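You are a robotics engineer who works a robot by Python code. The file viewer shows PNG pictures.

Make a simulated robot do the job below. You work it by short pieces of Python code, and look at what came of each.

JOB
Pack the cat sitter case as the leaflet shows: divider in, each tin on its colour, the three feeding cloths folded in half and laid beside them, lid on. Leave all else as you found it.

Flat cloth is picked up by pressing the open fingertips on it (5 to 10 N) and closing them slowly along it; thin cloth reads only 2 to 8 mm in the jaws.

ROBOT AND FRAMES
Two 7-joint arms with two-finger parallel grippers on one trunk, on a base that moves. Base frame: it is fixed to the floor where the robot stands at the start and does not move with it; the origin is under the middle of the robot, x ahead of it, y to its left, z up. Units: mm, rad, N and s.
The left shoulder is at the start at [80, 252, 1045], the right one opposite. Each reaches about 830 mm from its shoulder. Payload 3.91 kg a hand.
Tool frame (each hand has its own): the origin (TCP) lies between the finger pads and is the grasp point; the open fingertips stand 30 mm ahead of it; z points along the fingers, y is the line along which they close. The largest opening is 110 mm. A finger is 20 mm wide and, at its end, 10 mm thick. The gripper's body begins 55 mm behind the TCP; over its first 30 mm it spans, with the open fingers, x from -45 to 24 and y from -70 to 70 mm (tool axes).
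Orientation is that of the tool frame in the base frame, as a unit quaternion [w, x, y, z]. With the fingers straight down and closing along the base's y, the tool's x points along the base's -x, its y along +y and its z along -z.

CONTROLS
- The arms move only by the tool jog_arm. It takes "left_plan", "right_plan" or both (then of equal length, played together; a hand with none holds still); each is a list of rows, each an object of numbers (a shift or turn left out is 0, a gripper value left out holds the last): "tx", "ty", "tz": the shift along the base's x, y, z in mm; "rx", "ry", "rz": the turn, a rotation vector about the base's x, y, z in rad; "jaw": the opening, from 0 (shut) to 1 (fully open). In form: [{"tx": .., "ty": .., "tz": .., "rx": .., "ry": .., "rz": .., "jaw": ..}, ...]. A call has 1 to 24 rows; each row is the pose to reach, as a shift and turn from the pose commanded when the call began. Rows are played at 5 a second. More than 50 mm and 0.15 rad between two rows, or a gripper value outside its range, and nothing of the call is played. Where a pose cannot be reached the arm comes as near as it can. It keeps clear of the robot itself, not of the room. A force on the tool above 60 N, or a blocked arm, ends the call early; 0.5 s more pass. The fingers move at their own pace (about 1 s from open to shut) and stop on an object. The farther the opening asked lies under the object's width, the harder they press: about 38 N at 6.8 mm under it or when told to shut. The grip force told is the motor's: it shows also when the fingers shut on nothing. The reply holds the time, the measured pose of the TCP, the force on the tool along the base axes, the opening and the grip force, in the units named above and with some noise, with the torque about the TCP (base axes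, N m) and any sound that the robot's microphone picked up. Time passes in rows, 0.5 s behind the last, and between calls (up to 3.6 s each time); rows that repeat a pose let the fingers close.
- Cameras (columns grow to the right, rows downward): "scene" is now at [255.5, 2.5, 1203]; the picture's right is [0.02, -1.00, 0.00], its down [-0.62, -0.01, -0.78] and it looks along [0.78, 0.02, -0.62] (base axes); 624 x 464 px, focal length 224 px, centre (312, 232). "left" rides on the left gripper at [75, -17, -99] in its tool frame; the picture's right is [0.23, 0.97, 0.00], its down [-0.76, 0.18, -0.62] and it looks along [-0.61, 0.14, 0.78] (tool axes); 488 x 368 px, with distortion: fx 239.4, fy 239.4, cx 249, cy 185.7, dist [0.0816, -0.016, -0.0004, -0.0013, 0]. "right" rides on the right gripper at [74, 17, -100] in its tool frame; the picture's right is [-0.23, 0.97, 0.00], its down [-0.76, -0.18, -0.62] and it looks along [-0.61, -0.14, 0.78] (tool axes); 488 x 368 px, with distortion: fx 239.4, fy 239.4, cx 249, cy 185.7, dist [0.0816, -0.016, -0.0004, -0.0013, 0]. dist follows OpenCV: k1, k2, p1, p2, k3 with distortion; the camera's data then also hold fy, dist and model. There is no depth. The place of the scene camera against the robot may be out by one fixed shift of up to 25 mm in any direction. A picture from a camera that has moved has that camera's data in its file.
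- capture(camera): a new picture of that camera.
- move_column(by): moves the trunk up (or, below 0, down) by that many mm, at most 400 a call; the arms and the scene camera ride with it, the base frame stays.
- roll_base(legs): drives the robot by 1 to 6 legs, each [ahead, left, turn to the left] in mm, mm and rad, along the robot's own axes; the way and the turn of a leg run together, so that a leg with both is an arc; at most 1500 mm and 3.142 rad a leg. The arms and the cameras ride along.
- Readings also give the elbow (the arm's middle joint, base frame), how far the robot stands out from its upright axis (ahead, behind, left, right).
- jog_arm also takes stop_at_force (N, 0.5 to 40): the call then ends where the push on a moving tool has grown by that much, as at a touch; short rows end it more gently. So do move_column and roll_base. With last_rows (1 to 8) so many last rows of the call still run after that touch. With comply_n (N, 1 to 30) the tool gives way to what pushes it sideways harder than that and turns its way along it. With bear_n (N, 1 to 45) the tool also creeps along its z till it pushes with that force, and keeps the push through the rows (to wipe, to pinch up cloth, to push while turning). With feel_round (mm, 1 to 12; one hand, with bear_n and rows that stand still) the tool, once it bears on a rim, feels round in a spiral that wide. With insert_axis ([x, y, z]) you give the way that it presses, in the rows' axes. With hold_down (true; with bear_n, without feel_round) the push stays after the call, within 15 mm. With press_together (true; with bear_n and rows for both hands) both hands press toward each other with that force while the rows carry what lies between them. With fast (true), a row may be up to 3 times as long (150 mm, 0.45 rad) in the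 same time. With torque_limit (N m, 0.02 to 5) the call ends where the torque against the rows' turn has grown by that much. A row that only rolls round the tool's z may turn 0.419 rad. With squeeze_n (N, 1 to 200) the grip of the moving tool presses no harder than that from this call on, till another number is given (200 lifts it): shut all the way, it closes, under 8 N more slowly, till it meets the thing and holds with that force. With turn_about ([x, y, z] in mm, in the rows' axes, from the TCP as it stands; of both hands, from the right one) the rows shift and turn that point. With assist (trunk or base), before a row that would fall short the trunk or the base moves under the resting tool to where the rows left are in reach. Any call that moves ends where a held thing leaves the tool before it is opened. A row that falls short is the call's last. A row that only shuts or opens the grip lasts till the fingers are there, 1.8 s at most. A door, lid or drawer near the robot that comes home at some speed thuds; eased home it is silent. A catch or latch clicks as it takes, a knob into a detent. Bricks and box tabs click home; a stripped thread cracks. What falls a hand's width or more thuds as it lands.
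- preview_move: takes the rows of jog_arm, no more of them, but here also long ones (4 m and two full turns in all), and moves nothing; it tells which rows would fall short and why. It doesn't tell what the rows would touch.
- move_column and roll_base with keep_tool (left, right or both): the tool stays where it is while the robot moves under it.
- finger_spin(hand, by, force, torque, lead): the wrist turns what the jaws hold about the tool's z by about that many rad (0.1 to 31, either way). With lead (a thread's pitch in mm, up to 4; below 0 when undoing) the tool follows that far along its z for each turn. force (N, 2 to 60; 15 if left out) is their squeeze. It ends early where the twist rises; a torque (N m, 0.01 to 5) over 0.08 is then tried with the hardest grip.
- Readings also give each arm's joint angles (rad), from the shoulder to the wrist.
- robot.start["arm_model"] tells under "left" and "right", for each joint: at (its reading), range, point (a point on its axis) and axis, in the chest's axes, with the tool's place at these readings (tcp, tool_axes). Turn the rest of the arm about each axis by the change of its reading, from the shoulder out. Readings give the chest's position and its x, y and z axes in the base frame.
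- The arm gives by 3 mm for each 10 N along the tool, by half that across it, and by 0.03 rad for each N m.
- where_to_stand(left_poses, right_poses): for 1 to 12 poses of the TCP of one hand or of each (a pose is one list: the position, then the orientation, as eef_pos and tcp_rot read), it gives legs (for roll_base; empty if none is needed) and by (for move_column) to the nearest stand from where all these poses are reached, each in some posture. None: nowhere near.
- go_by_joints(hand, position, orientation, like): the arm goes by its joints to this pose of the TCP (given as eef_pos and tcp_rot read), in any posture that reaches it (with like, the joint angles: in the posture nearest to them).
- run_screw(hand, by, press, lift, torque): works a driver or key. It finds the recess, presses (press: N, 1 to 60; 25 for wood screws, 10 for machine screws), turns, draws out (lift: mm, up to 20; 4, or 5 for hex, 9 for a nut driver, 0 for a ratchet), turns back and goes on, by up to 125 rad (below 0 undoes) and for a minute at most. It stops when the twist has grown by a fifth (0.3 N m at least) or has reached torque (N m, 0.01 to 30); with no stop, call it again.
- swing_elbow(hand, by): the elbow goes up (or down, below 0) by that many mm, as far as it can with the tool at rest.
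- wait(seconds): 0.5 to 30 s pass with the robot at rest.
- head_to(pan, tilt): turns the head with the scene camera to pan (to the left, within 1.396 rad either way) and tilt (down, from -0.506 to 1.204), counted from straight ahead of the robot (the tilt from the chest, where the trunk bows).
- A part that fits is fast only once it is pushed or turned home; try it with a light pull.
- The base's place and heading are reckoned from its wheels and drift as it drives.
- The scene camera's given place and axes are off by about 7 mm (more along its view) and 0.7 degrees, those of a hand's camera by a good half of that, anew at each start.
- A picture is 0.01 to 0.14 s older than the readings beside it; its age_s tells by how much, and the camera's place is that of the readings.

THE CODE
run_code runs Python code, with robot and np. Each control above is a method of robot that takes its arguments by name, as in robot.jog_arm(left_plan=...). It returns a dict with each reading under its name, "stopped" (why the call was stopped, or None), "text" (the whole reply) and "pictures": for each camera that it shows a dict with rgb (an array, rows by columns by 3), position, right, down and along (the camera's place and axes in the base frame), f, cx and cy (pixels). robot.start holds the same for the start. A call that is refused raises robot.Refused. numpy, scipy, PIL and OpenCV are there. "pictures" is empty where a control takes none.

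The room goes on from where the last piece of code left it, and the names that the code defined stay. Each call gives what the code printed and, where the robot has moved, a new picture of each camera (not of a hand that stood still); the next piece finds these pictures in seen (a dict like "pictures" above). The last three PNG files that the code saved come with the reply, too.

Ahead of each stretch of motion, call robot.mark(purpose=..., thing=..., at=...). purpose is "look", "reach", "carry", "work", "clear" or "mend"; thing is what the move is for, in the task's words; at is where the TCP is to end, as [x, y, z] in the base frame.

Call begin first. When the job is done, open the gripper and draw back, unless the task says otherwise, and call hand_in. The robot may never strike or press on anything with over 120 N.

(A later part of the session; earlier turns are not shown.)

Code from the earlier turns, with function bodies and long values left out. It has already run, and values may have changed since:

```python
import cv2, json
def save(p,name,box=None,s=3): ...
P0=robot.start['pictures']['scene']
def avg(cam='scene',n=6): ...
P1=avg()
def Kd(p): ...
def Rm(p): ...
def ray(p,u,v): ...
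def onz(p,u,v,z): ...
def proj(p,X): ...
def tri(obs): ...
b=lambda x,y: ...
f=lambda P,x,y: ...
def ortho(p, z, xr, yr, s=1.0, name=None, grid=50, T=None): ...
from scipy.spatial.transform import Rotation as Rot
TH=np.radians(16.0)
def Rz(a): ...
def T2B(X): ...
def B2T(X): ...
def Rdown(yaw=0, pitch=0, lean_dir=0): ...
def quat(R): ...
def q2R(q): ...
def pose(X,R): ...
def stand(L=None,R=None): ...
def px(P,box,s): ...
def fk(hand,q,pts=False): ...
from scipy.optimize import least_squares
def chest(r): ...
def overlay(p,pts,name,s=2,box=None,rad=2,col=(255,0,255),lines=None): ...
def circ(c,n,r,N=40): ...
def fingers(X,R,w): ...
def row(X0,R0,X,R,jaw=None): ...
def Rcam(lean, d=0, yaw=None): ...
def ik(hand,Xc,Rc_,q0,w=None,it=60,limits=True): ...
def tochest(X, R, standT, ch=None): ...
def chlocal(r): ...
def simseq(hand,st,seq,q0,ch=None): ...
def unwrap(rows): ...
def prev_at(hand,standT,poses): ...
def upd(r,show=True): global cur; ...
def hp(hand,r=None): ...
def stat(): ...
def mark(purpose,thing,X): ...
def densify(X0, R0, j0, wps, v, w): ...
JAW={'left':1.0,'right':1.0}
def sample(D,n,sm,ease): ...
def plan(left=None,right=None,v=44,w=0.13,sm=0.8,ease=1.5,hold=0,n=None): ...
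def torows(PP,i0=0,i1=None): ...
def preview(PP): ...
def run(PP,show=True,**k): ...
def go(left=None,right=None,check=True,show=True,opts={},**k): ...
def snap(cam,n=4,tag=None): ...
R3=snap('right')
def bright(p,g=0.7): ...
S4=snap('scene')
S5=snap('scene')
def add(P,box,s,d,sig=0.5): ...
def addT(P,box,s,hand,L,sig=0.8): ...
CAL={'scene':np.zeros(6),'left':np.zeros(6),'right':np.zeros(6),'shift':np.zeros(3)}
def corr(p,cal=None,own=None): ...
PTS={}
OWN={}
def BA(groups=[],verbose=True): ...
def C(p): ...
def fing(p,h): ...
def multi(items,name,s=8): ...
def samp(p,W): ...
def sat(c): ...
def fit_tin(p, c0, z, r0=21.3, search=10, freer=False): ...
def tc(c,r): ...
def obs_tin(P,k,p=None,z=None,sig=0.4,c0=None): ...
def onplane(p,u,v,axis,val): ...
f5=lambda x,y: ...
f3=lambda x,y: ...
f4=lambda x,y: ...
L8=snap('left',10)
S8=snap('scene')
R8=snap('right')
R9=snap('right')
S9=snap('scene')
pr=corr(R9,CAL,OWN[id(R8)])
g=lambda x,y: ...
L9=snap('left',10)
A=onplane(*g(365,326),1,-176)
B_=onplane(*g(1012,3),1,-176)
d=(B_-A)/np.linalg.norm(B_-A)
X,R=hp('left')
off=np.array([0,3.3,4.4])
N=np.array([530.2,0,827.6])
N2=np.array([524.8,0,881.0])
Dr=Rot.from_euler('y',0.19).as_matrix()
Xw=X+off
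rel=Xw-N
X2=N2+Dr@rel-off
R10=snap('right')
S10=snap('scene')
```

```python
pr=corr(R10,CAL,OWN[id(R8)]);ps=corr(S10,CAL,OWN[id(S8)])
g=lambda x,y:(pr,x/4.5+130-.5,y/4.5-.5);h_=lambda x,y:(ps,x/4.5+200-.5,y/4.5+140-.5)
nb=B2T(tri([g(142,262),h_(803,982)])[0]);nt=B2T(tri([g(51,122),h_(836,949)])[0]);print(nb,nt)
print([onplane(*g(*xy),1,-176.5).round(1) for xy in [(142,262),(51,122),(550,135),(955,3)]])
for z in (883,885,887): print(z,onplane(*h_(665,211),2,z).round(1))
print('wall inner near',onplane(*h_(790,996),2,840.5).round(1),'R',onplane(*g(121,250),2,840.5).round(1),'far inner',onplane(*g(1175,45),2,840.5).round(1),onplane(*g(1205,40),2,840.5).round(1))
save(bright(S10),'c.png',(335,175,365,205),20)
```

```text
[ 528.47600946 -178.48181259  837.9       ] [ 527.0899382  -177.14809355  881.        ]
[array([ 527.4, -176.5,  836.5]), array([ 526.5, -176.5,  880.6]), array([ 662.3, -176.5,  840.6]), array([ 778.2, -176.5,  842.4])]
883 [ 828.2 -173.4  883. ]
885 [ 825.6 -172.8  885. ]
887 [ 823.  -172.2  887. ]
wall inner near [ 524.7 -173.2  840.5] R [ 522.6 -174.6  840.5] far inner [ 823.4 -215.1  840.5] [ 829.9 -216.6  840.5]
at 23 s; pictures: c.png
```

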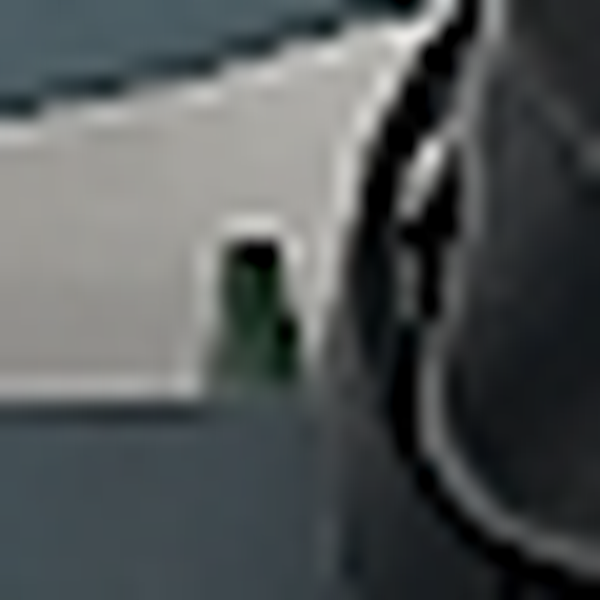

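```python
mark('mend','divider',[661.5,-176,877])
r=go(left=[([661.5,-176,888],Rcam(0.16),0),([661.5,-176,878],Rcam(0.155))],v=3,w=0.04,sm=0.2,ease=0.7,opts=dict(stop_at_force=4))
R11=snap('right');S11=snap('scene')
save(bright(R11),'b.png',(130,0,460,180),4.5)
pr=corr(R11,CAL,OWN[id(R8)])
```

```text
t 24.2 stopped: None
left [ 661.4 -175.9  876.4] z [ 0.155 -0.002 -0.988] y [ 0.    -1.     0.002] F [ 0.6 -0.1 -0.1] M [0.01 0.05 0.01] w 5.0 ff 38.9
   q [ 2.13  0.24 -1.49  1.84  1.42 -1.69 -1.27] elb [ 698.  126. 1041.]
right [ 650.  -450.   960.4] z [ 0.004  0.89  -0.455] y [ 1.    -0.005 -0.   ] F [-0.1  0.1  0.6] M [-0.07  0.   -0.02] w 110.2 ff 0.0
   q [ 2.09  1.04 -1.48  1.46 -0.51  1.46 -1.48] elb [ 341. -631. 1037.]
left joints allow a turn about the tool's z of: [1.745, -4.363]
at 24 s; pictures: scene, left, b.png
```

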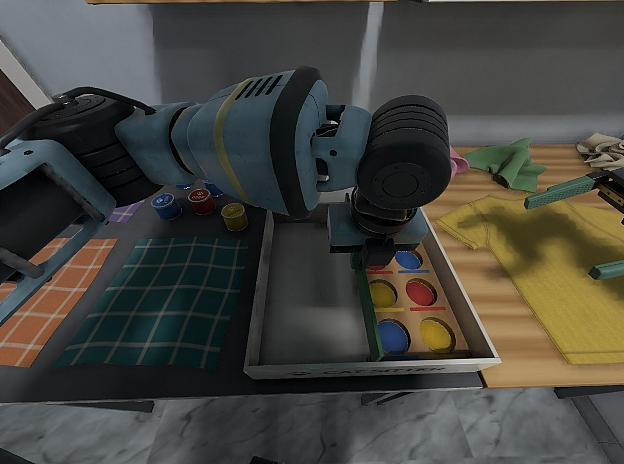

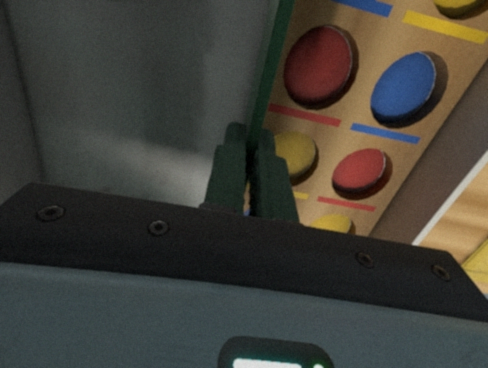

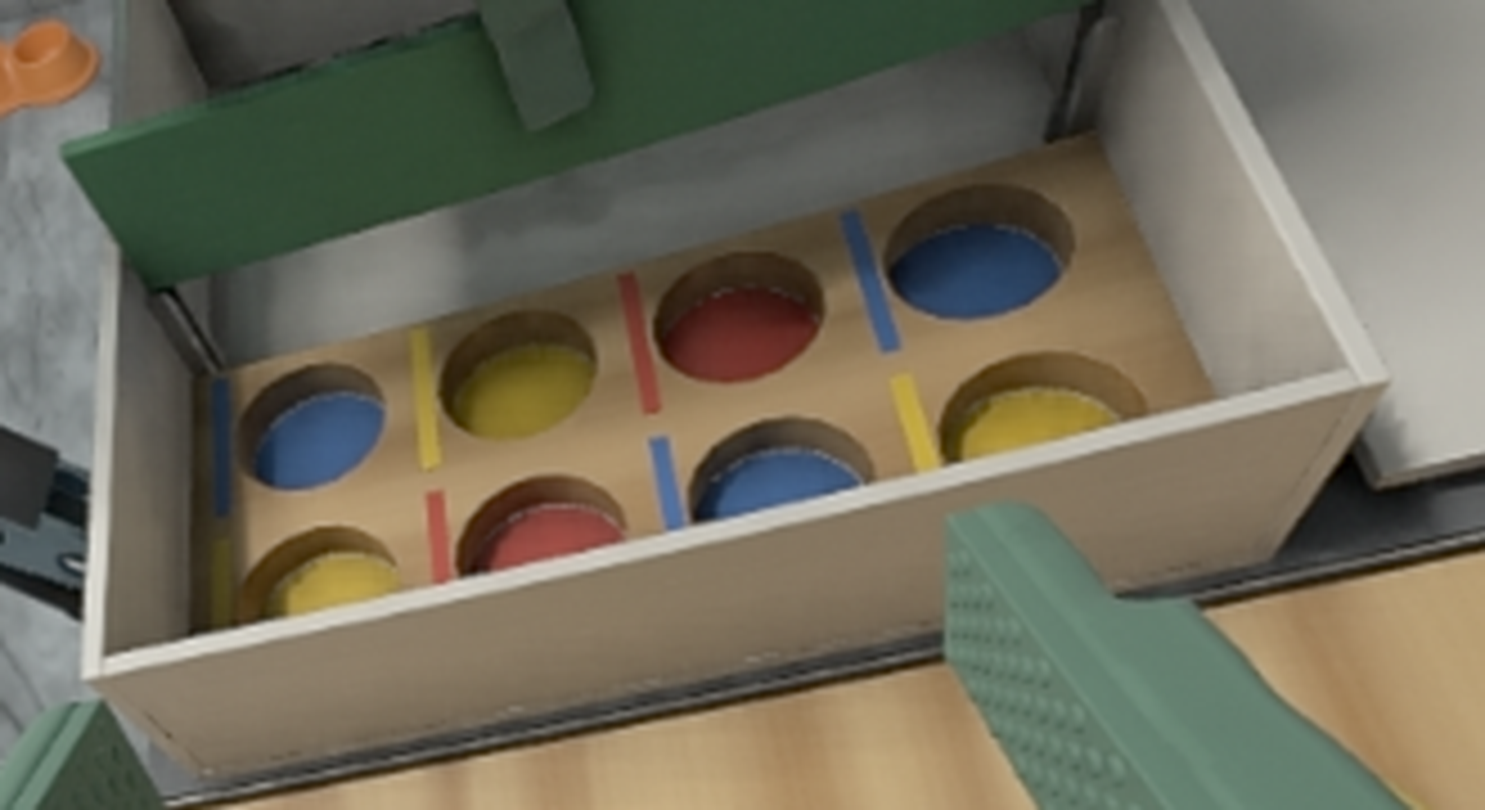

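```python
mark('carry','divider',[662,-176,834])
r=go(left=[([662,-176,828],Rcam(0.152),0)],v=5,ease=1,opts=dict(stop_at_force=8))
R12=snap('right');S12=snap('scene')
save(bright(R12),'b.png',(130,0,460,180),4.5)
```

```text
t 27.1 stopped: stopped in row 11 (left hand): the force on the tool changed by as much as was asked; the commanded pose now lies on the row's line, as far along as the tool got
left [ 661.8 -176.   833.1] z [ 0.149 -0.003 -0.989] y [ 0.002 -1.     0.003] F [0.2 0.  1. ] M [ 0.01  0.02 -0.1 ] w 5.0 ff 38.0
   q [ 2.06  0.24 -1.55  1.84  1.34 -1.64 -1.28] elb [ 697.  127. 1015.]
right [ 649.9 -450.   960.4] z [ 0.004  0.89  -0.455] y [ 1.    -0.005 -0.   ] F [-0.3  0.1  0.5] M [-0.08 -0.01 -0.03] w 110.2 ff 0.0
   q [ 2.09  1.04 -1.48  1.46 -0.51  1.46 -1.48] elb [ 341. -631. 1037.]
left joints allow a turn about the tool's z of: [1.745, -4.363]
stopped in row 11 (left hand): the force on the tool changed by as much as was asked; the commanded pose now lies on the row's line, as far along as the tool got
at 27 s; pictures: scene, left, b.png
```

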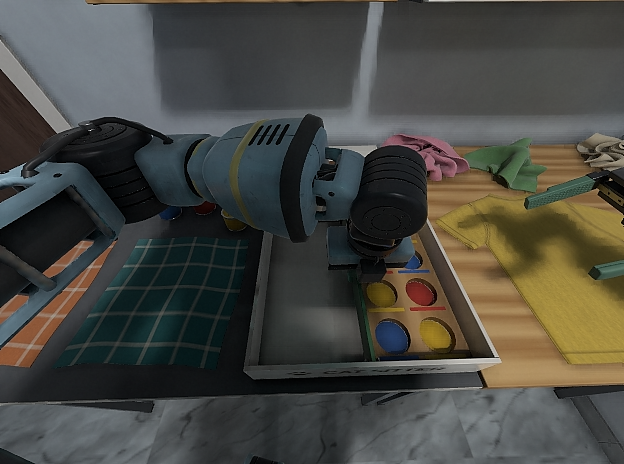

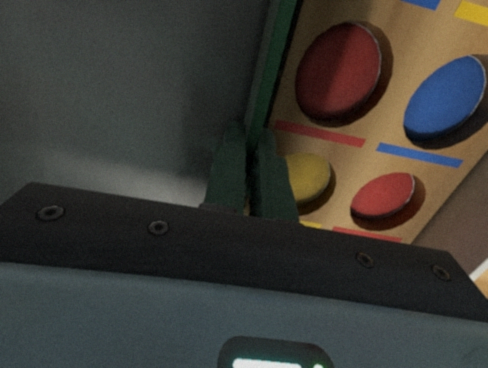

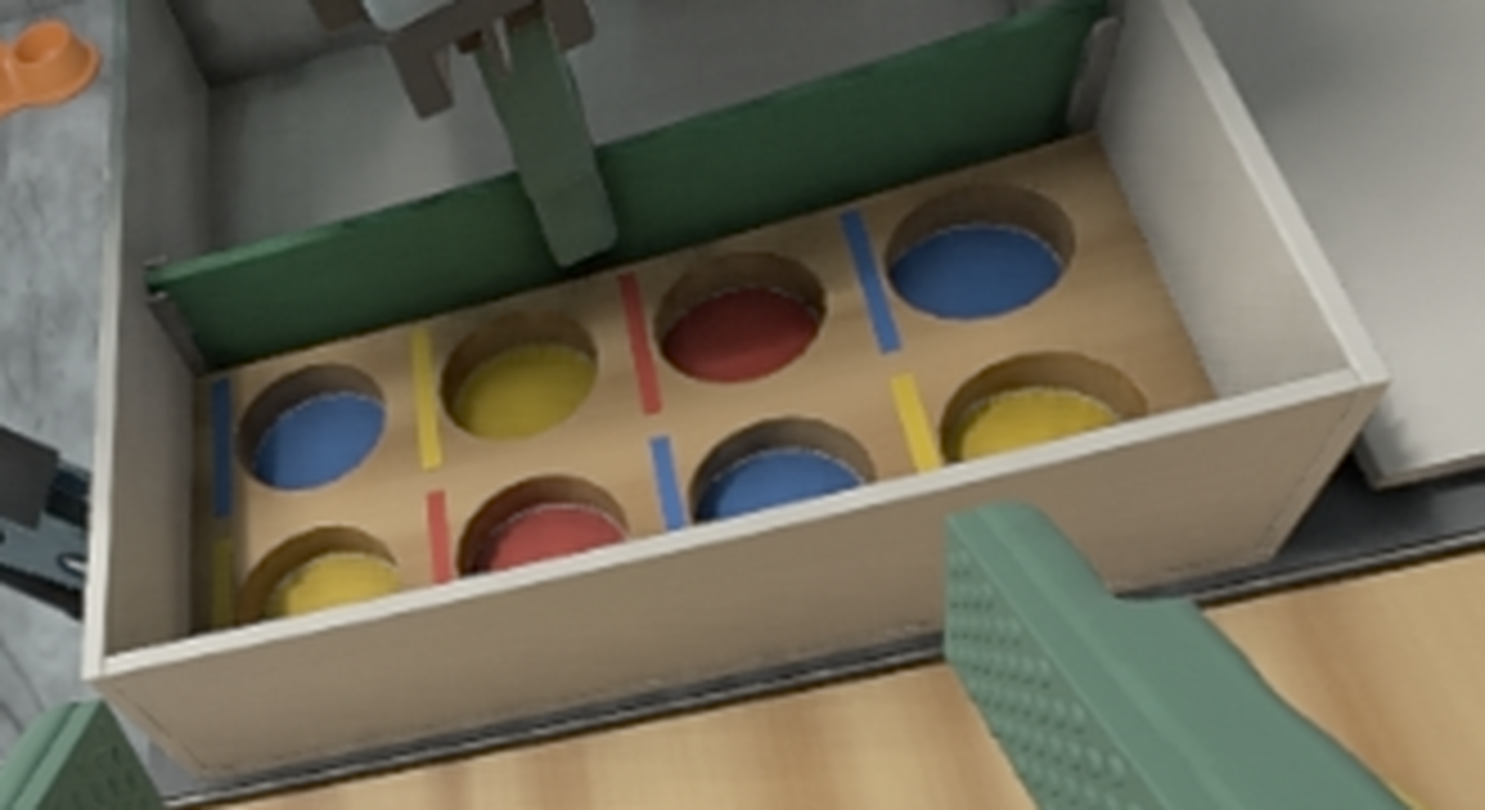

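```python
def tool_onplane(P,hand,u,v,axis,val):
    p=corr(P);o,w=ray(p,u,v);X=np.array(P['r'][hand+'_eef_pos']);R=q2R(P['r'][hand+'_tcp_rot'])
    o=R.T@(o-X);w=R.T@w;return o+w*(val-o[axis])/w[axis]
for xy in [(1022,345),(1080,338),(1130,400),(1180,402),(1240,465),(1375,588)]:
    print((tool_onplane(R3,'right',xy[0]/3-.5,xy[1]/3-.5,0,9)-[0,55.1,0]).round(1))
# reach of far tins
ST=(221.6,-51.8,-0.277)
for k in ('Y2','Y3','RB'):
  for lean in (0.4,0.5,0.6,0.7):
    d=np.array([np.sin(lean),0,-np.cos(lean)])
    X=np.r_[PTS[k][:2],816-10]-20*d
    Xc,Rc_,pcw,Rcw=tochest(X,Rcam(lean),ST)
    q,e=ik('left',Xc,Rc_,[2.17,.99,-1.75,1.22,1.23,-.88,-2.44],it=200)
    P=fk('left',q,True)[2]
    print(k,lean,q.round(2),'e%.3f'%e,'elb',B2T(pcw+Rcw@P[3]).round(),'wr',B2T(pcw+Rcw@P[5]).round())
# shelf
P1['cam']='scene';P1['r']=dict(P0['r']);
A=px(corr(P1),(230,220),7);B=px(corr(P0),(90,10),6);E=px(C(S4),(0,0),1);F=px(C(S5),(0,0),2.5)
print(B2T(tri([A(105,389),B(78,445),F(221,8)])[0]),tri([A(105,389),B(78,445),F(221,8)])[1])
```

```text
[ 9.   0.1 31.3]
[ 9.   9.1 29. ]
[9.  8.5 5.8]
[ 9.  13.9  2.5]
[  9.   13.5 -14.6]
[  9.   14.2 -38.2]
Y2 0.4 [ 2.07  0.43 -1.73  0.03  1.82 -1.09 -3.  ] e0.118 elb [ 702.  188. 1014.] wr [1003.  253.  994.]
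Y2 0.5 [ 2.08  0.63 -1.64  0.45  1.6  -0.97 -3.  ] e0.024 elb [ 692.  253. 1021.] wr [999. 254. 990.]
Y2 0.6 [ 2.08  0.76 -1.7   0.71  1.5  -0.84 -2.83] e0.000 elb [ 679.  294. 1023.] wr [981. 254. 979.]
Y2 0.7 [ 2.08  0.83 -1.72  0.87  1.37 -0.73 -2.68] e0.000 elb [ 668.  318. 1022.] wr [965. 254. 967.]
Y3 0.4 [ 2.07  0.19 -1.79  0.03  1.76 -1.09 -3.  ] e0.088 elb [ 697.  109. 1011.] wr [1005.  100.  991.]
Y3 0.5 [ 2.08  0.28 -1.69  0.24  1.55 -0.98 -2.86] e0.010 elb [ 702.  139. 1017.] wr [1006.   96.  990.]
Y3 0.6 [ 2.08  0.45 -1.7   0.6   1.37 -0.9  -2.59] e0.000 elb [ 702.  194. 1020.] wr [992.  95. 979.]
Y3 0.7 [ 2.09  0.53 -1.74  0.79  1.21 -0.81 -2.39] e0.000 elb [ 699.  222. 1020.] wr [975.  95. 967.]
RB 0.4 [ 2.15  0.67 -1.74  1.03  1.4  -1.12 -2.43] e0.000 elb [ 689.  266. 1040.] wr [952. 109. 999.]
RB 0.5 [ 2.15  0.72 -1.75  1.16  1.27 -1.04 -2.3 ] e0.000 elb [ 683.  284. 1039.] wr [933. 109. 990.]
RB 0.6 [ 2.15  0.77 -1.78  1.27  1.14 -0.98 -2.17] e0.000 elb [ 678.  298. 1038.] wr [915. 109. 979.]
RB 0.7 [ 2.14  0.8  -1.79  1.35  0.98 -0.93 -2.04] e0.000 elb [ 673.  309. 1035.] wr [898. 109. 967.]
[ 970.55760367  239.66217465 1134.7       ] [1.6, 1.1, 0.6]
at 27 s; pictures: none, as the robot has not moved
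```

```python
PA=[566.4,638.0,709.5,781.0];PB={'L':-218.6,'R':-288.0}
def pk(n): return np.array([PA[int(n[0])],PB[n[1]]])
def hand_pts(w):
    pts=[]
    for sg in(-1,1):
        for s in np.arange(-55,30.1,2.5):
            t=10 if s>5 else 15
            for x in np.linspace(-10,10,5):
                for y in (0,t/2,t): pts.append([x,sg*(w/2+y),s])
    for x in np.linspace(-45,24,8):
        for y in np.linspace(-70,70,15): pts.append([x,y,-55])
    return np.array(pts)
def tin_tcp(c,ztop,R,s=20,d=11): return np.r_[c[:2],ztop-d]-s*(Rz(-TH)@R)[:,2]
def clear_case(X,R,tins,w=56):
    W=X+hand_pts(w)@(Rz(-TH)@R).T
    def box(lo,hi): 
        d=np.maximum(np.maximum(np.array(lo)-W,W-np.array(hi)),0);return np.linalg.norm(d,axis=1).min()
    c={'near':box([518,-334,0],[524,0,840.5]),'far':box([823.5,-334,0],[830,0,840.5]),'right':box([518,-334,0],[830,-327.5,840.5]),'div':box([518,-177,0],[830,-170,829])}
    for n in tins:
        dr=np.maximum(np.linalg.norm(W[:,:2]-pk(n),axis=1)-25,0);dz=np.maximum(W[:,2]-828,0);c[n]=np.hypot(dr,dz).min()
    k=min(c,key=c.get);return round(c[k],1),k
order=['3L','2R','0L','3R','1L','0R','2L','1R']
for i,n in enumerate(order):
    for lean in (0.3,0.45,0.6):
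        out=[]
        for ph in (0.6,0.3,0,-0.3,-0.5,-0.7,-0.9,-1.1,-1.3,-1.57):
            R=Rcam(lean,ph);out.append('%.1f:%s%s'%((ph,)+clear_case(tin_tcp(pk(n),828,R),R,order[:i])))
        print(n,lean,' '.join(out))
```

```text
3L 0.3 0.6:3.2div 0.3:1.6div 0.0:0.0div -0.3:0.0div -0.5:0.0div -0.7:0.0div -0.9:3.8div -1.1:1.9far -1.3:0.0far -1.6:0.0far
3L 0.45 0.6:2.7div 0.3:1.4div 0.0:0.0div -0.3:0.0div -0.5:0.0div -0.7:0.0div -0.9:1.9div -1.1:2.6far -1.3:0.4far -1.6:0.0far
3L 0.6 0.6:2.4div 0.3:1.2div 0.0:0.0div -0.3:0.0div -0.5:0.0div -0.7:0.0div -0.9:0.0div -1.1:2.3far -1.3:1.1far -1.6:0.0far
2R 0.3 0.6:0.0right 0.3:0.0right 0.0:0.0right -0.3:0.0right -0.5:0.0right -0.7:2.4right -0.9:6.1right -1.1:11.1right -1.3:17.3right -1.6:27.0right
2R 0.45 0.6:0.0right 0.3:0.0right 0.0:0.0right -0.3:0.0right -0.5:0.0right -0.7:1.8right -0.9:5.4right -1.1:10.4right -1.3:16.5right -1.6:26.1right
2R 0.6 0.6:0.0right 0.3:0.0right 0.0:0.0right -0.3:0.0right -0.5:0.0right -0.7:1.5right -0.9:5.0right -1.1:9.9right -1.3:15.9right -1.6:25.53L
0L 0.3 0.6:3.2div 0.3:1.6div 0.0:0.0div -0.3:0.0div -0.5:0.0div -0.7:0.0div -0.9:0.0near -1.1:0.0near -1.3:0.0near -1.6:0.0near
0L 0.45 0.6:0.0near 0.3:1.4div 0.0:0.0div -0.3:0.0div -0.5:0.0div -0.7:0.0near -0.9:0.0near -1.1:0.0near -1.3:0.0near -1.6:0.0near
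0L 0.6 0.6:0.0near 0.3:1.2div 0.0:0.0div -0.3:0.0div -0.5:0.0near -0.7:0.0near -0.9:0.0near -1.1:0.0near -1.3:0.0near -1.6:0.0near
3R 0.3 0.6:0.0right 0.3:0.0right 0.0:0.0right -0.3:0.0right -0.5:0.0right -0.7:2.4right -0.9:5.0far -1.1:1.9far -1.3:0.0far -1.6:0.0far
3R 0.45 0.6:0.0right 0.3:0.0right 0.0:0.0right -0.3:0.0right -0.5:0.0right -0.7:1.8right -0.9:4.4far -1.1:1.12R -1.3:0.4far -1.6:0.0far
3R 0.6 0.6:0.0right 0.3:0.0right 0.0:0.0right -0.3:0.0right -0.5:0.0right -0.7:1.5right -0.9:2.72R -1.1:0.02R -1.3:0.92R -1.6:0.0far
1L 0.3 0.6:3.2div 0.3:1.6div 0.0:0.0div -0.3:0.0div -0.5:0.0div -0.7:0.0div -0.9:3.8div -1.1:2.90L -1.3:1.50L -1.6:5.20L
1L 0.45 0.6:2.7div 0.3:1.4div 0.0:0.0div -0.3:0.0div -0.5:0.0div -0.7:0.0div -0.9:1.9div -1.1:1.20L -1.3:1.20L -1.6:5.00L
1L 0.6 0.6:2.4div 0.3:1.2div 0.0:0.0div -0.3:0.0div -0.5:0.0div -0.7:0.0div -0.9:0.0div -1.1:0.00L -1.3:1.00L -1.6:5.00L
0R 0.3 0.6:0.0right 0.3:0.0right 0.0:0.0right -0.3:0.0right -0.5:0.0right -0.7:1.2near -0.9:0.0near -1.1:0.0near -1.3:0.0near -1.6:0.0near
0R 0.45 0.6:0.0near 0.3:0.0right 0.0:0.0right -0.3:0.0right -0.5:0.0right -0.7:0.0near -0.9:0.0near -1.1:0.0near -1.3:0.0near -1.6:0.0near
0R 0.6 0.6:0.0near 0.3:0.0right 0.0:0.0right -0.3:0.0right -0.5:0.0near -0.7:0.0near -0.9:0.0near -1.1:0.0near -1.3:0.0near -1.6:0.0near
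2L 0.3 0.6:3.2div 0.3:0.42R 0.0:0.0div -0.3:0.0div -0.5:0.0div -0.7:0.0div -0.9:3.8div -1.1:2.81L -1.3:1.41L -1.6:5.11L
2L 0.45 0.6:1.82R 0.3:0.02R 0.0:0.0div -0.3:0.0div -0.5:0.0div -0.7:0.0div -0.9:1.9div -1.1:1.11L -1.3:1.11L -1.6:4.91L
2L 0.6 0.6:0.02R 0.3:0.02R 0.0:0.0div -0.3:0.0div -0.5:0.0div -0.7:0.0div -0.9:0.0div -1.1:0.01L -1.3:0.91L -1.6:4.91L
1R 0.3 0.6:0.0right 0.3:0.0right 0.0:0.0right -0.3:0.0right -0.5:0.0right -0.7:2.4right -0.9:6.1right -1.1:2.90R -1.3:1.50R -1.6:5.12R
1R 0.45 0.6:0.0right 0.3:0.0right 0.0:0.0right -0.3:0.0right -0.5:0.0right -0.7:1.8right -0.9:5.4right -1.1:1.20R -1.3:1.20R -1.6:4.92R
1R 0.6 0.6:0.0right 0.3:0.0right 0.0:0.0right -0.3:0.0right -0.5:0.0right -0.7:1.5right -0.9:2.70R -1.1:0.00R -1.3:1.00R -1.6:4.92R
at 27 s; pictures: none, as the robot has not moved
```

```python
def hand_pts(w):
    pts=[]
    for sg in(-1,1):
        for s in np.arange(-55,30.1,2.5):
            t=10 if s>5 else 14.5
            for x in np.linspace(-10,10,5):
                for y in (0,t/2,t): pts.append([x,sg*(w/2+y),s])
    for x in np.linspace(-45,24,8):
        for y in np.linspace(-70,70,15): pts.append([x,y,-55])
    return np.array(pts)
HP55=hand_pts(55);hand_pts_=hand_pts;hand_pts=lambda w:HP55
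for i,n in enumerate(order):
  for (s,d) in ((22,7),):
    for lean in (0.0,0.15,0.3,0.45,0.6):
        out=[]
        for ph in np.arange(0.8,-1.8,-0.1):
            R=Rcam(lean,ph);out.append((clear_case(tin_tcp(pk(n),828,R,s,d),R,order[:i]),round(ph,1)))
        print(n,lean,' '.join('%.1f:%.1f'%(ph,c[0]) for c,ph in out if c[0]>=2.5))
```

```text
3L 0.0 0.8:5.4 0.7:6.5 0.6:5.0 0.5:3.9 0.4:3.2 0.3:2.8 0.2:2.9 0.1:3.3 0.0:4.1 -0.1:3.3 -0.2:2.9 -0.3:2.8 -0.4:3.2 -0.5:3.9 -0.6:5.0 -0.7:6.5 -0.8:5.4 -0.9:3.4
3L 0.15 0.8:7.3 0.7:5.8 0.6:4.4 0.5:3.4 0.4:2.7 0.3:2.5 0.2:2.6 0.1:3.2 0.0:4.1 -0.1:3.2 -0.2:2.6 -0.4:2.7 -0.5:3.3 -0.6:4.3 -0.7:5.6 -0.8:7.3 -0.9:5.0 -1.0:3.2
3L 0.3 0.8:6.9 0.7:5.2 0.6:3.9 0.5:3.0 0.2:2.5 0.1:3.1 0.0:4.1 -0.1:3.0 -0.5:2.5 -0.6:3.3 -0.7:4.5 -0.8:5.6 -0.9:5.7 -1.0:4.5 -1.1:3.0
3L 0.45 0.8:6.5 0.7:4.9 0.6:3.6 0.5:2.7 0.1:3.0 0.0:3.0 -0.1:2.8 -0.7:3.0 -0.8:3.0 -0.9:4.0 -1.0:4.2 -1.1:3.4 -1.2:2.8
3L 0.6 0.8:6.3 0.7:4.7 0.6:3.4 0.5:2.6 -1.0:3.6 -1.1:3.3 -1.2:2.9
2R 0.0 0.8:3.1 -0.8:3.1 -0.9:5.6 -1.0:8.4 -1.1:11.5 -1.2:15.0 -1.3:18.6 -1.4:22.5 -1.5:26.6 -1.6:28.3 -1.7:24.2
2R 0.15 -0.7:2.6 -0.8:5.0 -0.9:7.5 -1.0:9.9 -1.1:12.6 -1.2:15.6 -1.3:18.8 -1.4:22.2 -1.5:25.8 -1.6:27.3 -1.7:23.7
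2R 0.3 -0.7:3.1 -0.8:4.8 -0.9:6.9 -1.0:9.2 -1.1:11.9 -1.2:14.8 -1.3:18.0 -1.4:21.4 -1.5:25.0 -1.6:26.5 -1.7:22.9
2R 0.45 -0.7:2.8 -0.8:4.4 -0.9:6.4 -1.0:8.7 -1.1:11.4 -1.2:14.3 -1.3:17.4 -1.4:20.8 -1.5:24.4 -1.6:25.9 -1.7:22.3
2R 0.6 -0.7:2.6 -0.8:4.2 -0.9:6.2 -1.0:8.5 -1.1:11.1 -1.2:14.0 -1.3:17.2 -1.4:20.5 -1.5:24.1 -1.6:25.6 -1.7:22.0
0L 0.0 0.8:5.3 0.7:6.5 0.6:5.0 0.5:3.9 0.4:3.2 0.3:2.8 0.2:2.9 0.1:3.3 0.0:4.1 -0.1:3.3 -0.2:2.9 -0.3:2.8 -0.4:3.2 -0.5:3.9 -0.6:5.0 -0.7:6.5 -0.8:5.3 -0.9:3.3
0L 0.15 0.8:3.2 0.7:5.3 0.6:4.4 0.5:3.4 0.4:2.7 0.3:2.5 0.2:2.6 0.1:3.2 0.0:4.1 -0.1:3.2 -0.2:2.6 -0.4:2.7 -0.5:3.3 -0.6:4.3 -0.7:5.3 -0.8:3.2
0L 0.3 0.7:2.7 0.6:3.9 0.5:3.0 0.2:2.5 0.1:3.1 0.0:4.1 -0.1:3.0 -0.5:2.5 -0.6:3.3 -0.7:2.7
0L 0.45 0.5:2.7 0.1:3.0 0.0:3.0 -0.1:2.8
0L 0.6 
3R 0.0 0.8:3.1 -0.8:3.1 -0.9:3.4
3R 0.15 -0.7:2.6 -0.8:5.0 -0.9:5.0 -1.0:3.2
3R 0.3 -0.7:3.1 -0.8:4.8 -0.9:5.7 -1.0:4.5 -1.1:3.0
3R 0.45 -0.7:2.8 -0.8:4.4 -0.9:5.4 -1.0:4.2 -1.1:3.4 -1.2:2.8
3R 0.6 -0.7:2.6 -0.8:4.2 -0.9:5.1 -1.0:2.9
1L 0.0 0.8:8.3 0.7:6.5 0.6:5.0 0.5:3.9 0.4:3.2 0.3:2.8 0.2:2.9 0.1:3.3 0.0:4.1 -0.1:3.3 -0.2:2.9 -0.3:2.8 -0.4:3.2 -0.5:3.9 -0.6:5.0 -0.7:6.5 -0.8:8.3 -0.9:10.5 -1.0:11.6 -1.1:9.6 -1.2:8.3 -1.3:7.8 -1.4:8.1 -1.5:8.9 -1.6:9.1 -1.7:8.5
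1L 0.15 0.8:7.5 0.7:5.8 0.6:4.4 0.5:3.4 0.4:2.7 0.3:2.5 0.2:2.6 0.1:3.2 0.0:4.1 -0.1:3.2 -0.2:2.6 -0.4:2.7 -0.5:3.3 -0.6:4.3 -0.7:5.6 -0.8:7.4 -0.9:9.3 -1.0:10.6 -1.1:8.8 -1.2:7.7 -1.3:7.5 -1.4:8.1 -1.5:8.9 -1.6:9.1 -1.7:8.5
1L 0.3 0.8:6.9 0.7:5.2 0.6:3.9 0.5:3.0 0.2:2.5 0.1:3.1 0.0:4.1 -0.1:3.0 -0.5:2.5 -0.6:3.3 -0.7:4.5 -0.8:5.6 -0.9:6.7 -1.0:8.2 -1.1:7.1 -1.2:6.7 -1.3:6.7 -1.4:7.3 -1.5:8.6 -1.6:9.1 -1.7:8.5
1L 0.45 0.8:6.5 0.7:4.9 0.6:3.6 0.5:2.7 0.1:3.0 0.0:3.0 -0.1:2.8 -0.7:3.0 -0.8:3.0 -0.9:4.0 -1.0:5.5 -1.1:4.5 -1.2:4.2 -1.3:4.5 -1.4:5.5 -1.5:7.6 -1.6:9.1 -1.7:8.5
1L 0.6 0.8:6.3 0.7:4.7 0.6:3.4 0.5:2.6 -1.0:3.0 -1.3:2.5 -1.4:4.3 -1.5:7.1 -1.6:9.1 -1.7:8.5
0R 0.0 0.8:3.1 -0.8:3.1 -0.9:3.3
0R 0.15 -0.7:2.6 -0.8:3.2
0R 0.3 -0.7:2.7
0R 0.45 
0R 0.6 
2L 0.0 0.8:8.3 0.7:6.5 0.6:5.0 0.5:3.9 0.4:3.2 0.3:2.8 0.2:2.9 0.1:3.3 0.0:4.1 -0.1:3.3 -0.2:2.9 -0.3:2.8 -0.4:3.2 -0.5:3.9 -0.6:5.0 -0.7:6.5 -0.8:8.3 -0.9:10.5 -1.0:11.5 -1.1:9.5 -1.2:8.2 -1.3:7.7 -1.4:8.0 -1.5:8.8 -1.6:9.0 -1.7:8.4
2L 0.15 0.8:7.5 0.7:5.8 0.6:4.4 0.5:3.4 0.4:2.7 0.3:2.5 0.2:2.6 0.1:3.2 0.0:4.1 -0.1:3.2 -0.2:2.6 -0.4:2.7 -0.5:3.3 -0.6:4.3 -0.7:5.6 -0.8:7.4 -0.9:9.3 -1.0:10.5 -1.1:8.7 -1.2:7.6 -1.3:7.4 -1.4:8.0 -1.5:8.8 -1.6:9.0 -1.7:8.4
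2L 0.3 0.8:6.9 0.7:5.2 0.6:3.9 0.5:3.0 0.2:2.5 0.1:3.1 0.0:4.1 -0.1:3.0 -0.5:2.5 -0.6:3.3 -0.7:4.5 -0.8:5.6 -0.9:6.7 -1.0:8.1 -1.1:7.0 -1.2:6.6 -1.3:6.7 -1.4:7.2 -1.5:8.6 -1.6:9.0 -1.7:7.7
2L 0.45 0.8:6.5 0.7:4.9 0.6:3.6 0.5:2.7 0.1:3.0 0.0:3.0 -0.1:2.8 -0.7:3.0 -0.8:3.0 -0.9:4.0 -1.0:5.4 -1.1:4.4 -1.2:4.2 -1.3:4.4 -1.4:5.5 -1.5:7.6 -1.6:8.6 -1.7:6.2
2L 0.6 0.8:6.3 0.7:4.3 -1.0:2.9 -1.4:4.3 -1.5:7.0 -1.6:7.9 -1.7:5.3
1R 0.0 0.8:3.1 -0.8:3.1 -0.9:5.6 -1.0:8.4 -1.1:9.5 -1.2:8.2 -1.3:7.7 -1.4:8.0 -1.5:8.8 -1.6:9.0 -1.7:8.4
1R 0.15 -0.7:2.6 -0.8:5.0 -0.9:7.5 -1.0:9.9 -1.1:8.8 -1.2:7.7 -1.3:7.4 -1.4:8.0 -1.5:8.8 -1.6:9.0 -1.7:8.4
1R 0.3 -0.7:3.1 -0.8:4.8 -0.9:6.9 -1.0:8.2 -1.1:7.1 -1.2:6.7 -1.3:6.7 -1.4:7.3 -1.5:8.6 -1.6:9.0 -1.7:7.7
1R 0.45 -0.7:2.8 -0.8:4.4 -0.9:6.4 -1.0:5.5 -1.1:4.5 -1.2:4.2 -1.3:4.5 -1.4:5.5 -1.5:7.6 -1.6:8.6 -1.7:6.2
1R 0.6 -0.7:2.6 -0.8:4.2 -0.9:5.2 -1.0:3.0 -1.3:2.5 -1.4:4.3 -1.5:7.1 -1.6:7.9 -1.7:5.3
at 27 s; pictures: none, as the robot has not moved
```

```python
mark('clear','divider',[662,-176,885])
r=upd(robot.jog_arm(left_plan=[{'jaw':0.18}]),False);JAW['left']=0.18
offT=np.array([1.2,-0.3,4.4]);offC=np.array([0,3.3,4.4])
def pick_pose(k,lean,ph=0):
    R=Rcam(lean,ph);c=PTS[k]-offT
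    return tin_tcp(c,c[2],R,22,7),R
X,R=pick_pose('B1',0.15)
mark('reach','blue tin',X)
X0,R0=hp('left')
r=go(left=[(X0+[0,0,55],R0,0.2,30),([700,-90,905],None,0.64),(X+[-10,-15,65],R,0.64),(X+[0,0,35],R,0.64,30),(X,R,0.64,20)])
L13=snap('left',10);S13=snap('scene');R13=snap('right')
print(fit_tin(corr(L13),PTS['B1']-offT,815.6,r0=22.4,freer=True),X)
save(bright(R13),'b.png',(130,0,460,180),4.5)
overlay(bright(corr(L13)),None,'a.png',s=3,box=(0,0,488,270),lines=[tc(PTS['B1']-offT,22.4)])
```

```text
t 31.5 stopped: None
left [868.9 246.4 830.5] z [ 0.147  0.001 -0.989] y [-0.002 -1.    -0.002] F [0.  0.  0.2] M [ 0.01 -0.01  0.01] w 70.2 ff 0.0
   q [ 1.97  1.22 -1.42  1.64  1.41 -1.44 -2.44] elb [ 585.  420. 1025.]
right [ 649.9 -450.   960.4] z [ 0.004  0.89  -0.455] y [ 1.    -0.005 -0.   ] F [-0.3  0.2  0.5] M [-0.08 -0.02 -0.03] w 110.2 ff 0.0
   q [ 2.09  1.04 -1.49  1.46 -0.51  1.46 -1.48] elb [ 340. -631. 1038.]
left joints allow a turn about the tool's z of: [0.524, -5.411]
(array([870.94820939, 245.25448009, 815.6       ]), np.float64(22.014393889143953), 72, 0.15653373469885387) [869.03241996 245.68013359 830.80379045]
at 31 s; pictures: scene, left, b.png, a.png
```

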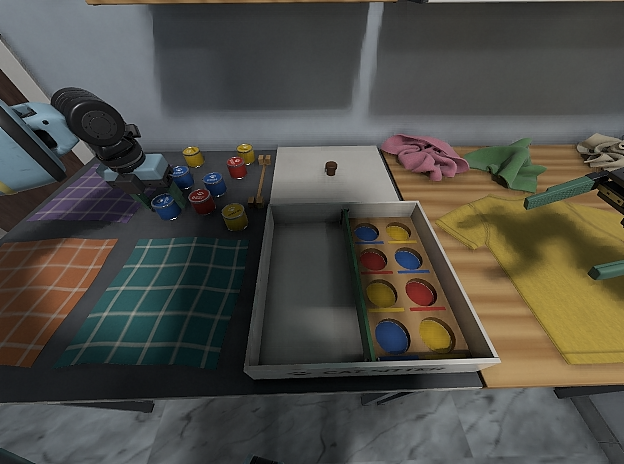

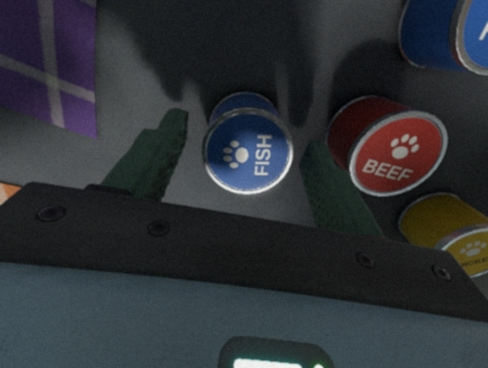

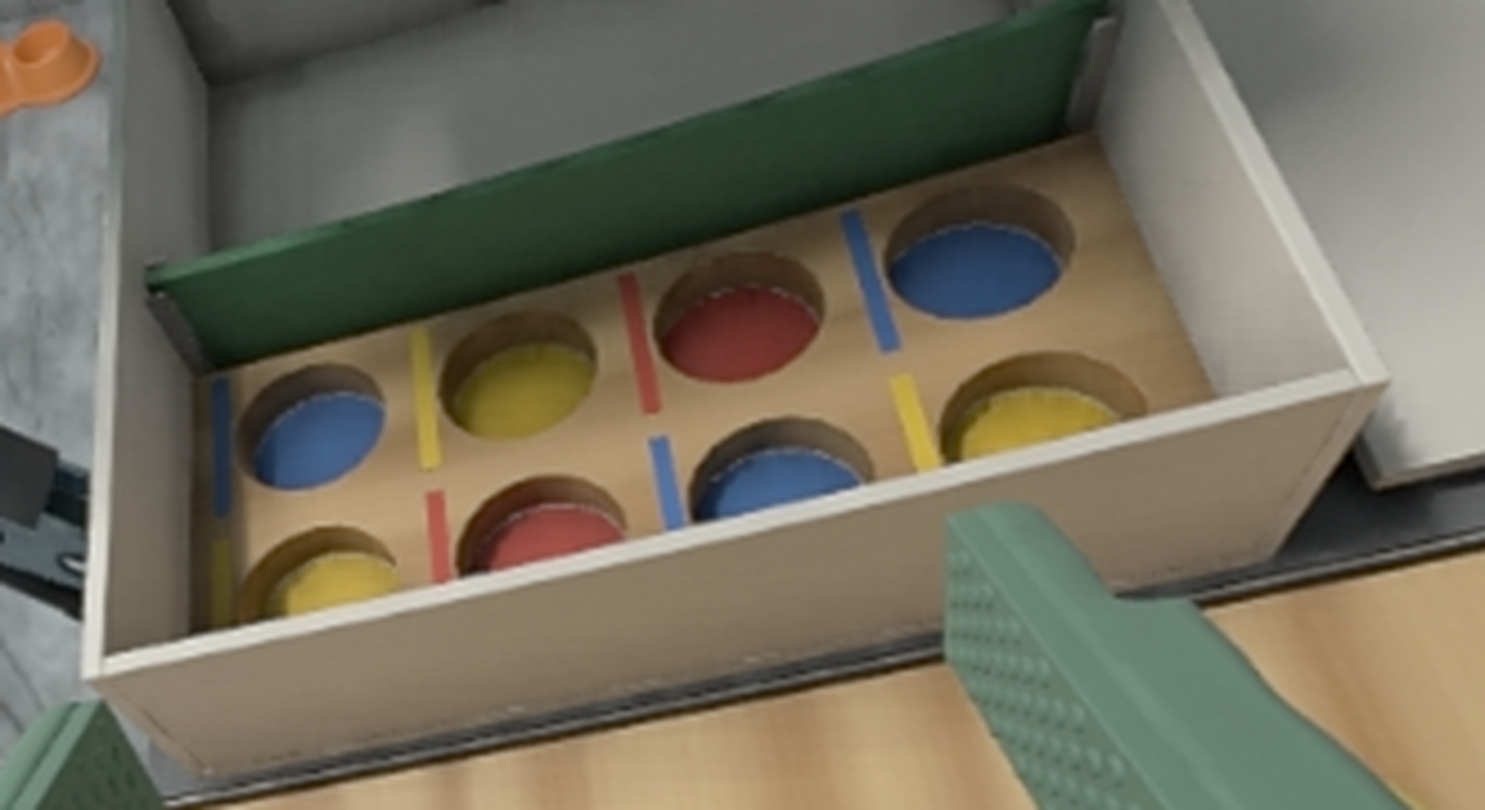

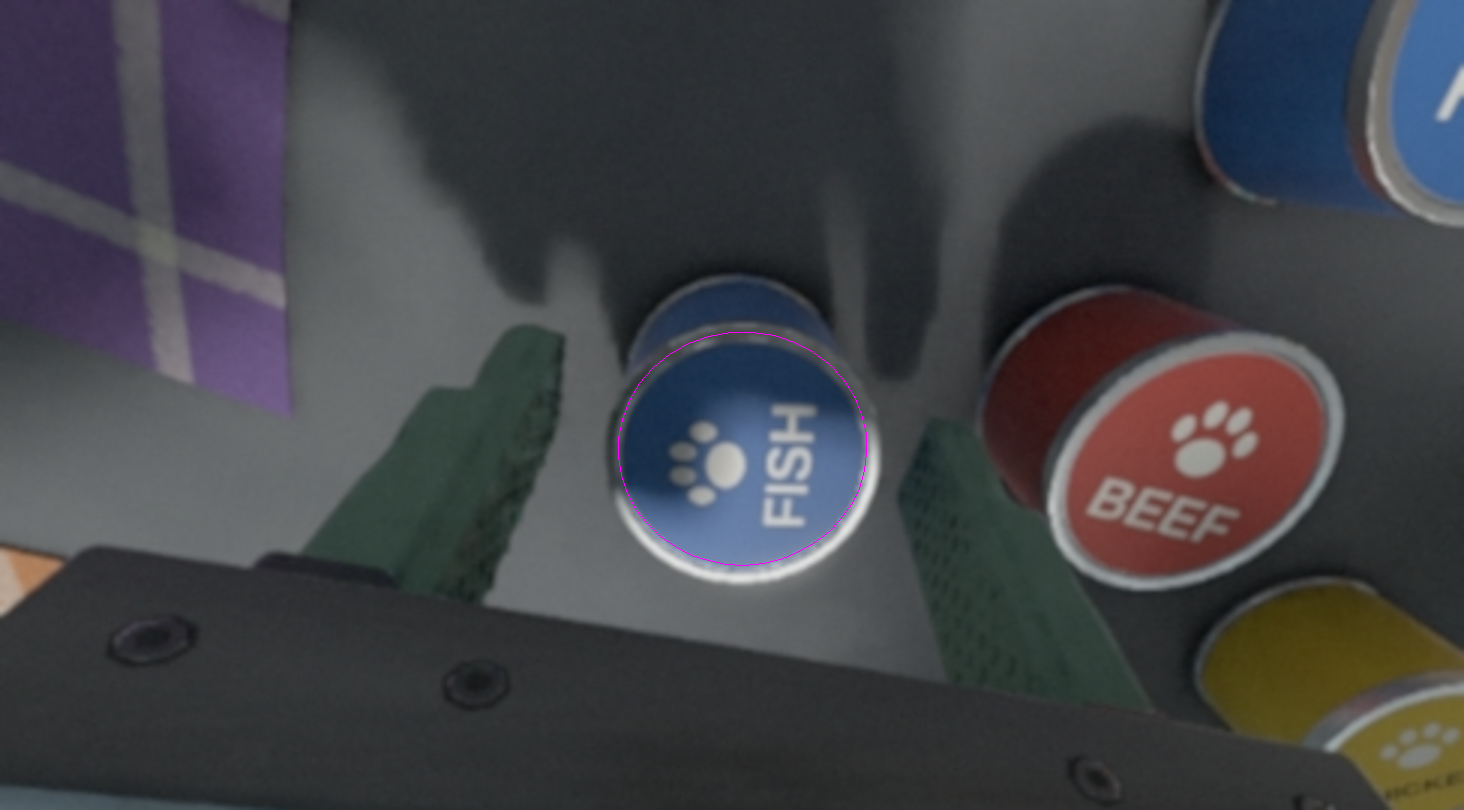

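```python
mark('reach','blue tin',X)
r=upd(robot.jog_arm(left_plan=[{'jaw':0.0}],squeeze_n=22));JAW['left']=0
L14=snap('left',10)
c,rr,n,e=fit_tin(corr(L14),PTS['B1']-offT,815.6,r0=22.1,freer=True);print(c,rr,n,e)
X,R=hp('left');Rt=Rz(-TH)@R;TINT=Rt.T@(c-X);print('in tool',TINT)
from scipy.ndimage import map_coordinates,gaussian_filter1d
ZT=798.3;PR_=26.5
def tray_model(skip=()):
    P=[];N=[];K=[]
    for i in range(4):
        a=535.6+71.63*i
        for cn,(b0,b1) in (('L',(-189.3,-248.3)),('R',(-258.7,-317.7))):
            for t in np.linspace(0.08,0.92,8):
                for sg in(-1,1): P.append([a+3*sg,b0+(b1-b0)*t,ZT]);N.append([sg,0,0]);K.append('s%d%s'%(i,cn))
            for da in (-1,0,1):
                P.append([a+da,b0,ZT]);N.append([0,1,0]);P.append([a+da,b1,ZT]);N.append([0,-1,0]);K+=['s%d%s'%(i,cn)]*2
            if '%d%s'%(i,cn) in skip: continue
            for t in np.linspace(0,2*np.pi,28,endpoint=False):
                u=np.array([np.cos(t),np.sin(t),0]);P.append(np.r_[pk('%d%s'%(i,cn)),ZT]+PR_*u);N.append(u);K.append('%d%s'%(i,cn))
    return np.array(P),np.array(N,float),np.array(K)
def occluded(p,W,tins,hand=None):
    # W table-frame pts; tins: list of (centre a,b,ztop,zbot)
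    o=B2T(p['position']);occ=np.zeros(len(W),bool)
    ts=np.linspace(0.0,1,160)[None,:,None];Q=W[:,None,:]+(o-W)[:,None,:]*ts
    for a,b_,zt,zb in tins: occ|=((np.hypot(Q[...,0]-a,Q[...,1]-b_)<27.5)&(Q[...,2]<zt+2)&(Q[...,2]>max(zb-2,ZT+.5))).any(1)
    occ|=(((Q[...,0]<525)|(Q[...,0]>823)|(Q[...,1]<-326.5))&(Q[...,2]<842)).any(1)
    occ|=((Q[...,1]>-178)&(Q[...,2]<831)).any(1)
    uv=proj(p,T2B(W));H,Wd=np.asarray(p['rgb']).shape[:2]
    occ|=(uv[:,0]<5)|(uv[:,1]<5)|(uv[:,0]>Wd-6)|(uv[:,1]>H-6)
    if hand is not None:
        X,Rt,w=hand;T=(Q-X)@Rt
        occ|=((abs(T[...,0])<12.5)&(abs(T[...,1])>w/2-2)&(abs(T[...,1])<w/2+17)&(T[...,2]<32)).any(1)
        occ|=uv[:,1]>170+uv[:,0]*0.15
    return occ
def edges(p,W,N,rng):
    ds=np.arange(-rng-1,rng+1.01,0.2)
    c=samp(p,T2B(W[None]+ds[:,None,None]*N[None]));c=np.nan_to_num(c)
    lc=np.log(c+12)
    g=np.linalg.norm(gaussian_filter1d(lc,2,axis=0,order=1),axis=-1)/0.2
    g[:5]=0;g[-5:]=0
    k=g.argmax(0);w=g.max(0);ok=(k>5)&(k<len(ds)-6)&(w>0.06)
    return W+ds[k][:,None]*N,ok
def fit_tray(P,off0,filled=(),held=None,show=None,zsig=1.5):
    # returns offset (world = hand + off) about the TCP, and yaw
    X,R=hp('left',P['r']);Rt=Rz(-TH)@R
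    M,N,K=tray_model(filled);x=np.r_[off0,0,0,0.]
    mk=lambda x:corr(P,CAL,np.r_[T2B(x[:3]),T2B(x[3:])])
    for rng in (2.6,2.0,1.3,1.3):
        p=mk(x);tins=[(*pk(n),828,785) for n in filled]
        if held is not None: h=held+x[:3];tins.append((h[0],h[1],h[2],h[2]-43))
        vis=~occluded(p,M,tins,(X+x[:3],Rt,P['r']['left_gripper_width']+1))
        E,ok=edges(p,M[vis],N[vis],rng);uv=proj(p,T2B(E[ok]));Mv,Nv=M[vis][ok],N[vis][ok]
        Kk,dd=Kd(p);xy=cv2.undistortPoints(uv[:,None,:],Kk,dd)[:,0];dirs=np.c_[xy,np.ones(len(xy))]
        def res(x):
            q=mk(x);w=B2T(dirs@Rm(q));o=B2T(q['position']);G=o+w*((ZT-o[2])/w[:,2:])
            return np.r_[((G-Mv)*Nv).sum(1)/0.5,(x[:3]-off0)/[3,3,zsig]*2,x[3:]/0.004*2]
        s=least_squares(res,x,loss='cauchy',f_scale=1.5);x=s.x
    rms=np.median(abs(s.fun[:-6]))*0.5
    if show:
        overlay(bright(mk(x)),T2B(Mv),show,s=3,box=(0,0,488,270),rad=1.5,lines=None if held is None else [tc(held+x[:3],22.1)])
    return x,len(Mv),rms,mk(x)
x,n,rms,p=fit_tray(L8,np.array([0,2,4.4]),show='a.png');print(x.round(4),n,rms)
# pocket centres from the good views
for nm,pp in (('L8',C(L8)),('R3',C(R3)),('S5',C(S5))):
    M,N,K=tray_model();out=[]
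    for n in order:
        m=(K==n)&~occluded(pp,M,[])
        if m.sum()<20: continue
        E,ok=edges(pp,M[m],N[m],2);E=E[ok]
        if len(E)<14: continue
        s=least_squares(lambda x:np.linalg.norm(E[:,:2]-x[:2],axis=1)-x[2],np.r_[pk(n),26.5],loss='cauchy',f_scale=.4)
        out.append('%s %s r%.1f'%(n,(s.x[:2]-pk(n)).round(1),s.x[2]))
    print(nm,' | '.join(out))
```

```text
t 33.0 stopped: None
left [869.  246.4 830.5] z [ 0.147  0.001 -0.989] y [-0.002 -1.    -0.002] F [0.2 0.2 0.3] M [0.01 0.01 0.01] w 48.6 ff 21.4
   q [ 1.97  1.22 -1.42  1.64  1.41 -1.44 -2.44] elb [ 585.  420. 1025.]
right [ 649.9 -450.   960.4] z [ 0.004  0.89  -0.455] y [ 1.    -0.005 -0.   ] F [-0.3  0.1  0.5] M [-0.06 -0.02 -0.03] w 110.2 ff 0.1
   q [ 2.09  1.04 -1.49  1.46 -0.51  1.46 -1.48] elb [ 340. -631. 1038.]
left joints allow a turn about the tool's z of: [0.524, -5.411]
[870.81013489 245.05145044 815.6       ] 22.011163012841273 72 0.14336952204225875
in tool [-0.38627339  1.39027734 15.00438151]
[-0.4472  3.1886  4.5667  0.0002  0.0002  0.0043] 210 0.30626174143016627
L8 2R [0.4 0. ] r26.1 | 1L [0.3 1.1] r26.7 | 2L [0.7 0.2] r26.1 | 1R [0.5 0.3] r26.0
R3 2R [ 0.3 -0.3] r26.4 | 0L [ 0.1 -0.3] r26.5 | 3R [ 0.4 -0. ] r26.5 | 1L [ 0.3 -0.6] r26.7 | 0R [ 0.1 -0.4] r26.6 | 2L [-0.8 -0.5] r26.2 | 1R [ 0.1 -0.4] r26.5
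S5 3L [-0.3  0.2] r26.0 | 2R [-0.2  0. ] r26.2 | 0L [-0.3  0.2] r26.3 | 3R [-0.4  0.6] r26.2 | 1L [-0.2  0.4] r26.5 | 0R [-0.3  0.3] r26.6 | 2L [-0.3  0.5] r26.0 | 1R [0.  0.1] r26.3
at 33 s; pictures: scene, left, a.png
```

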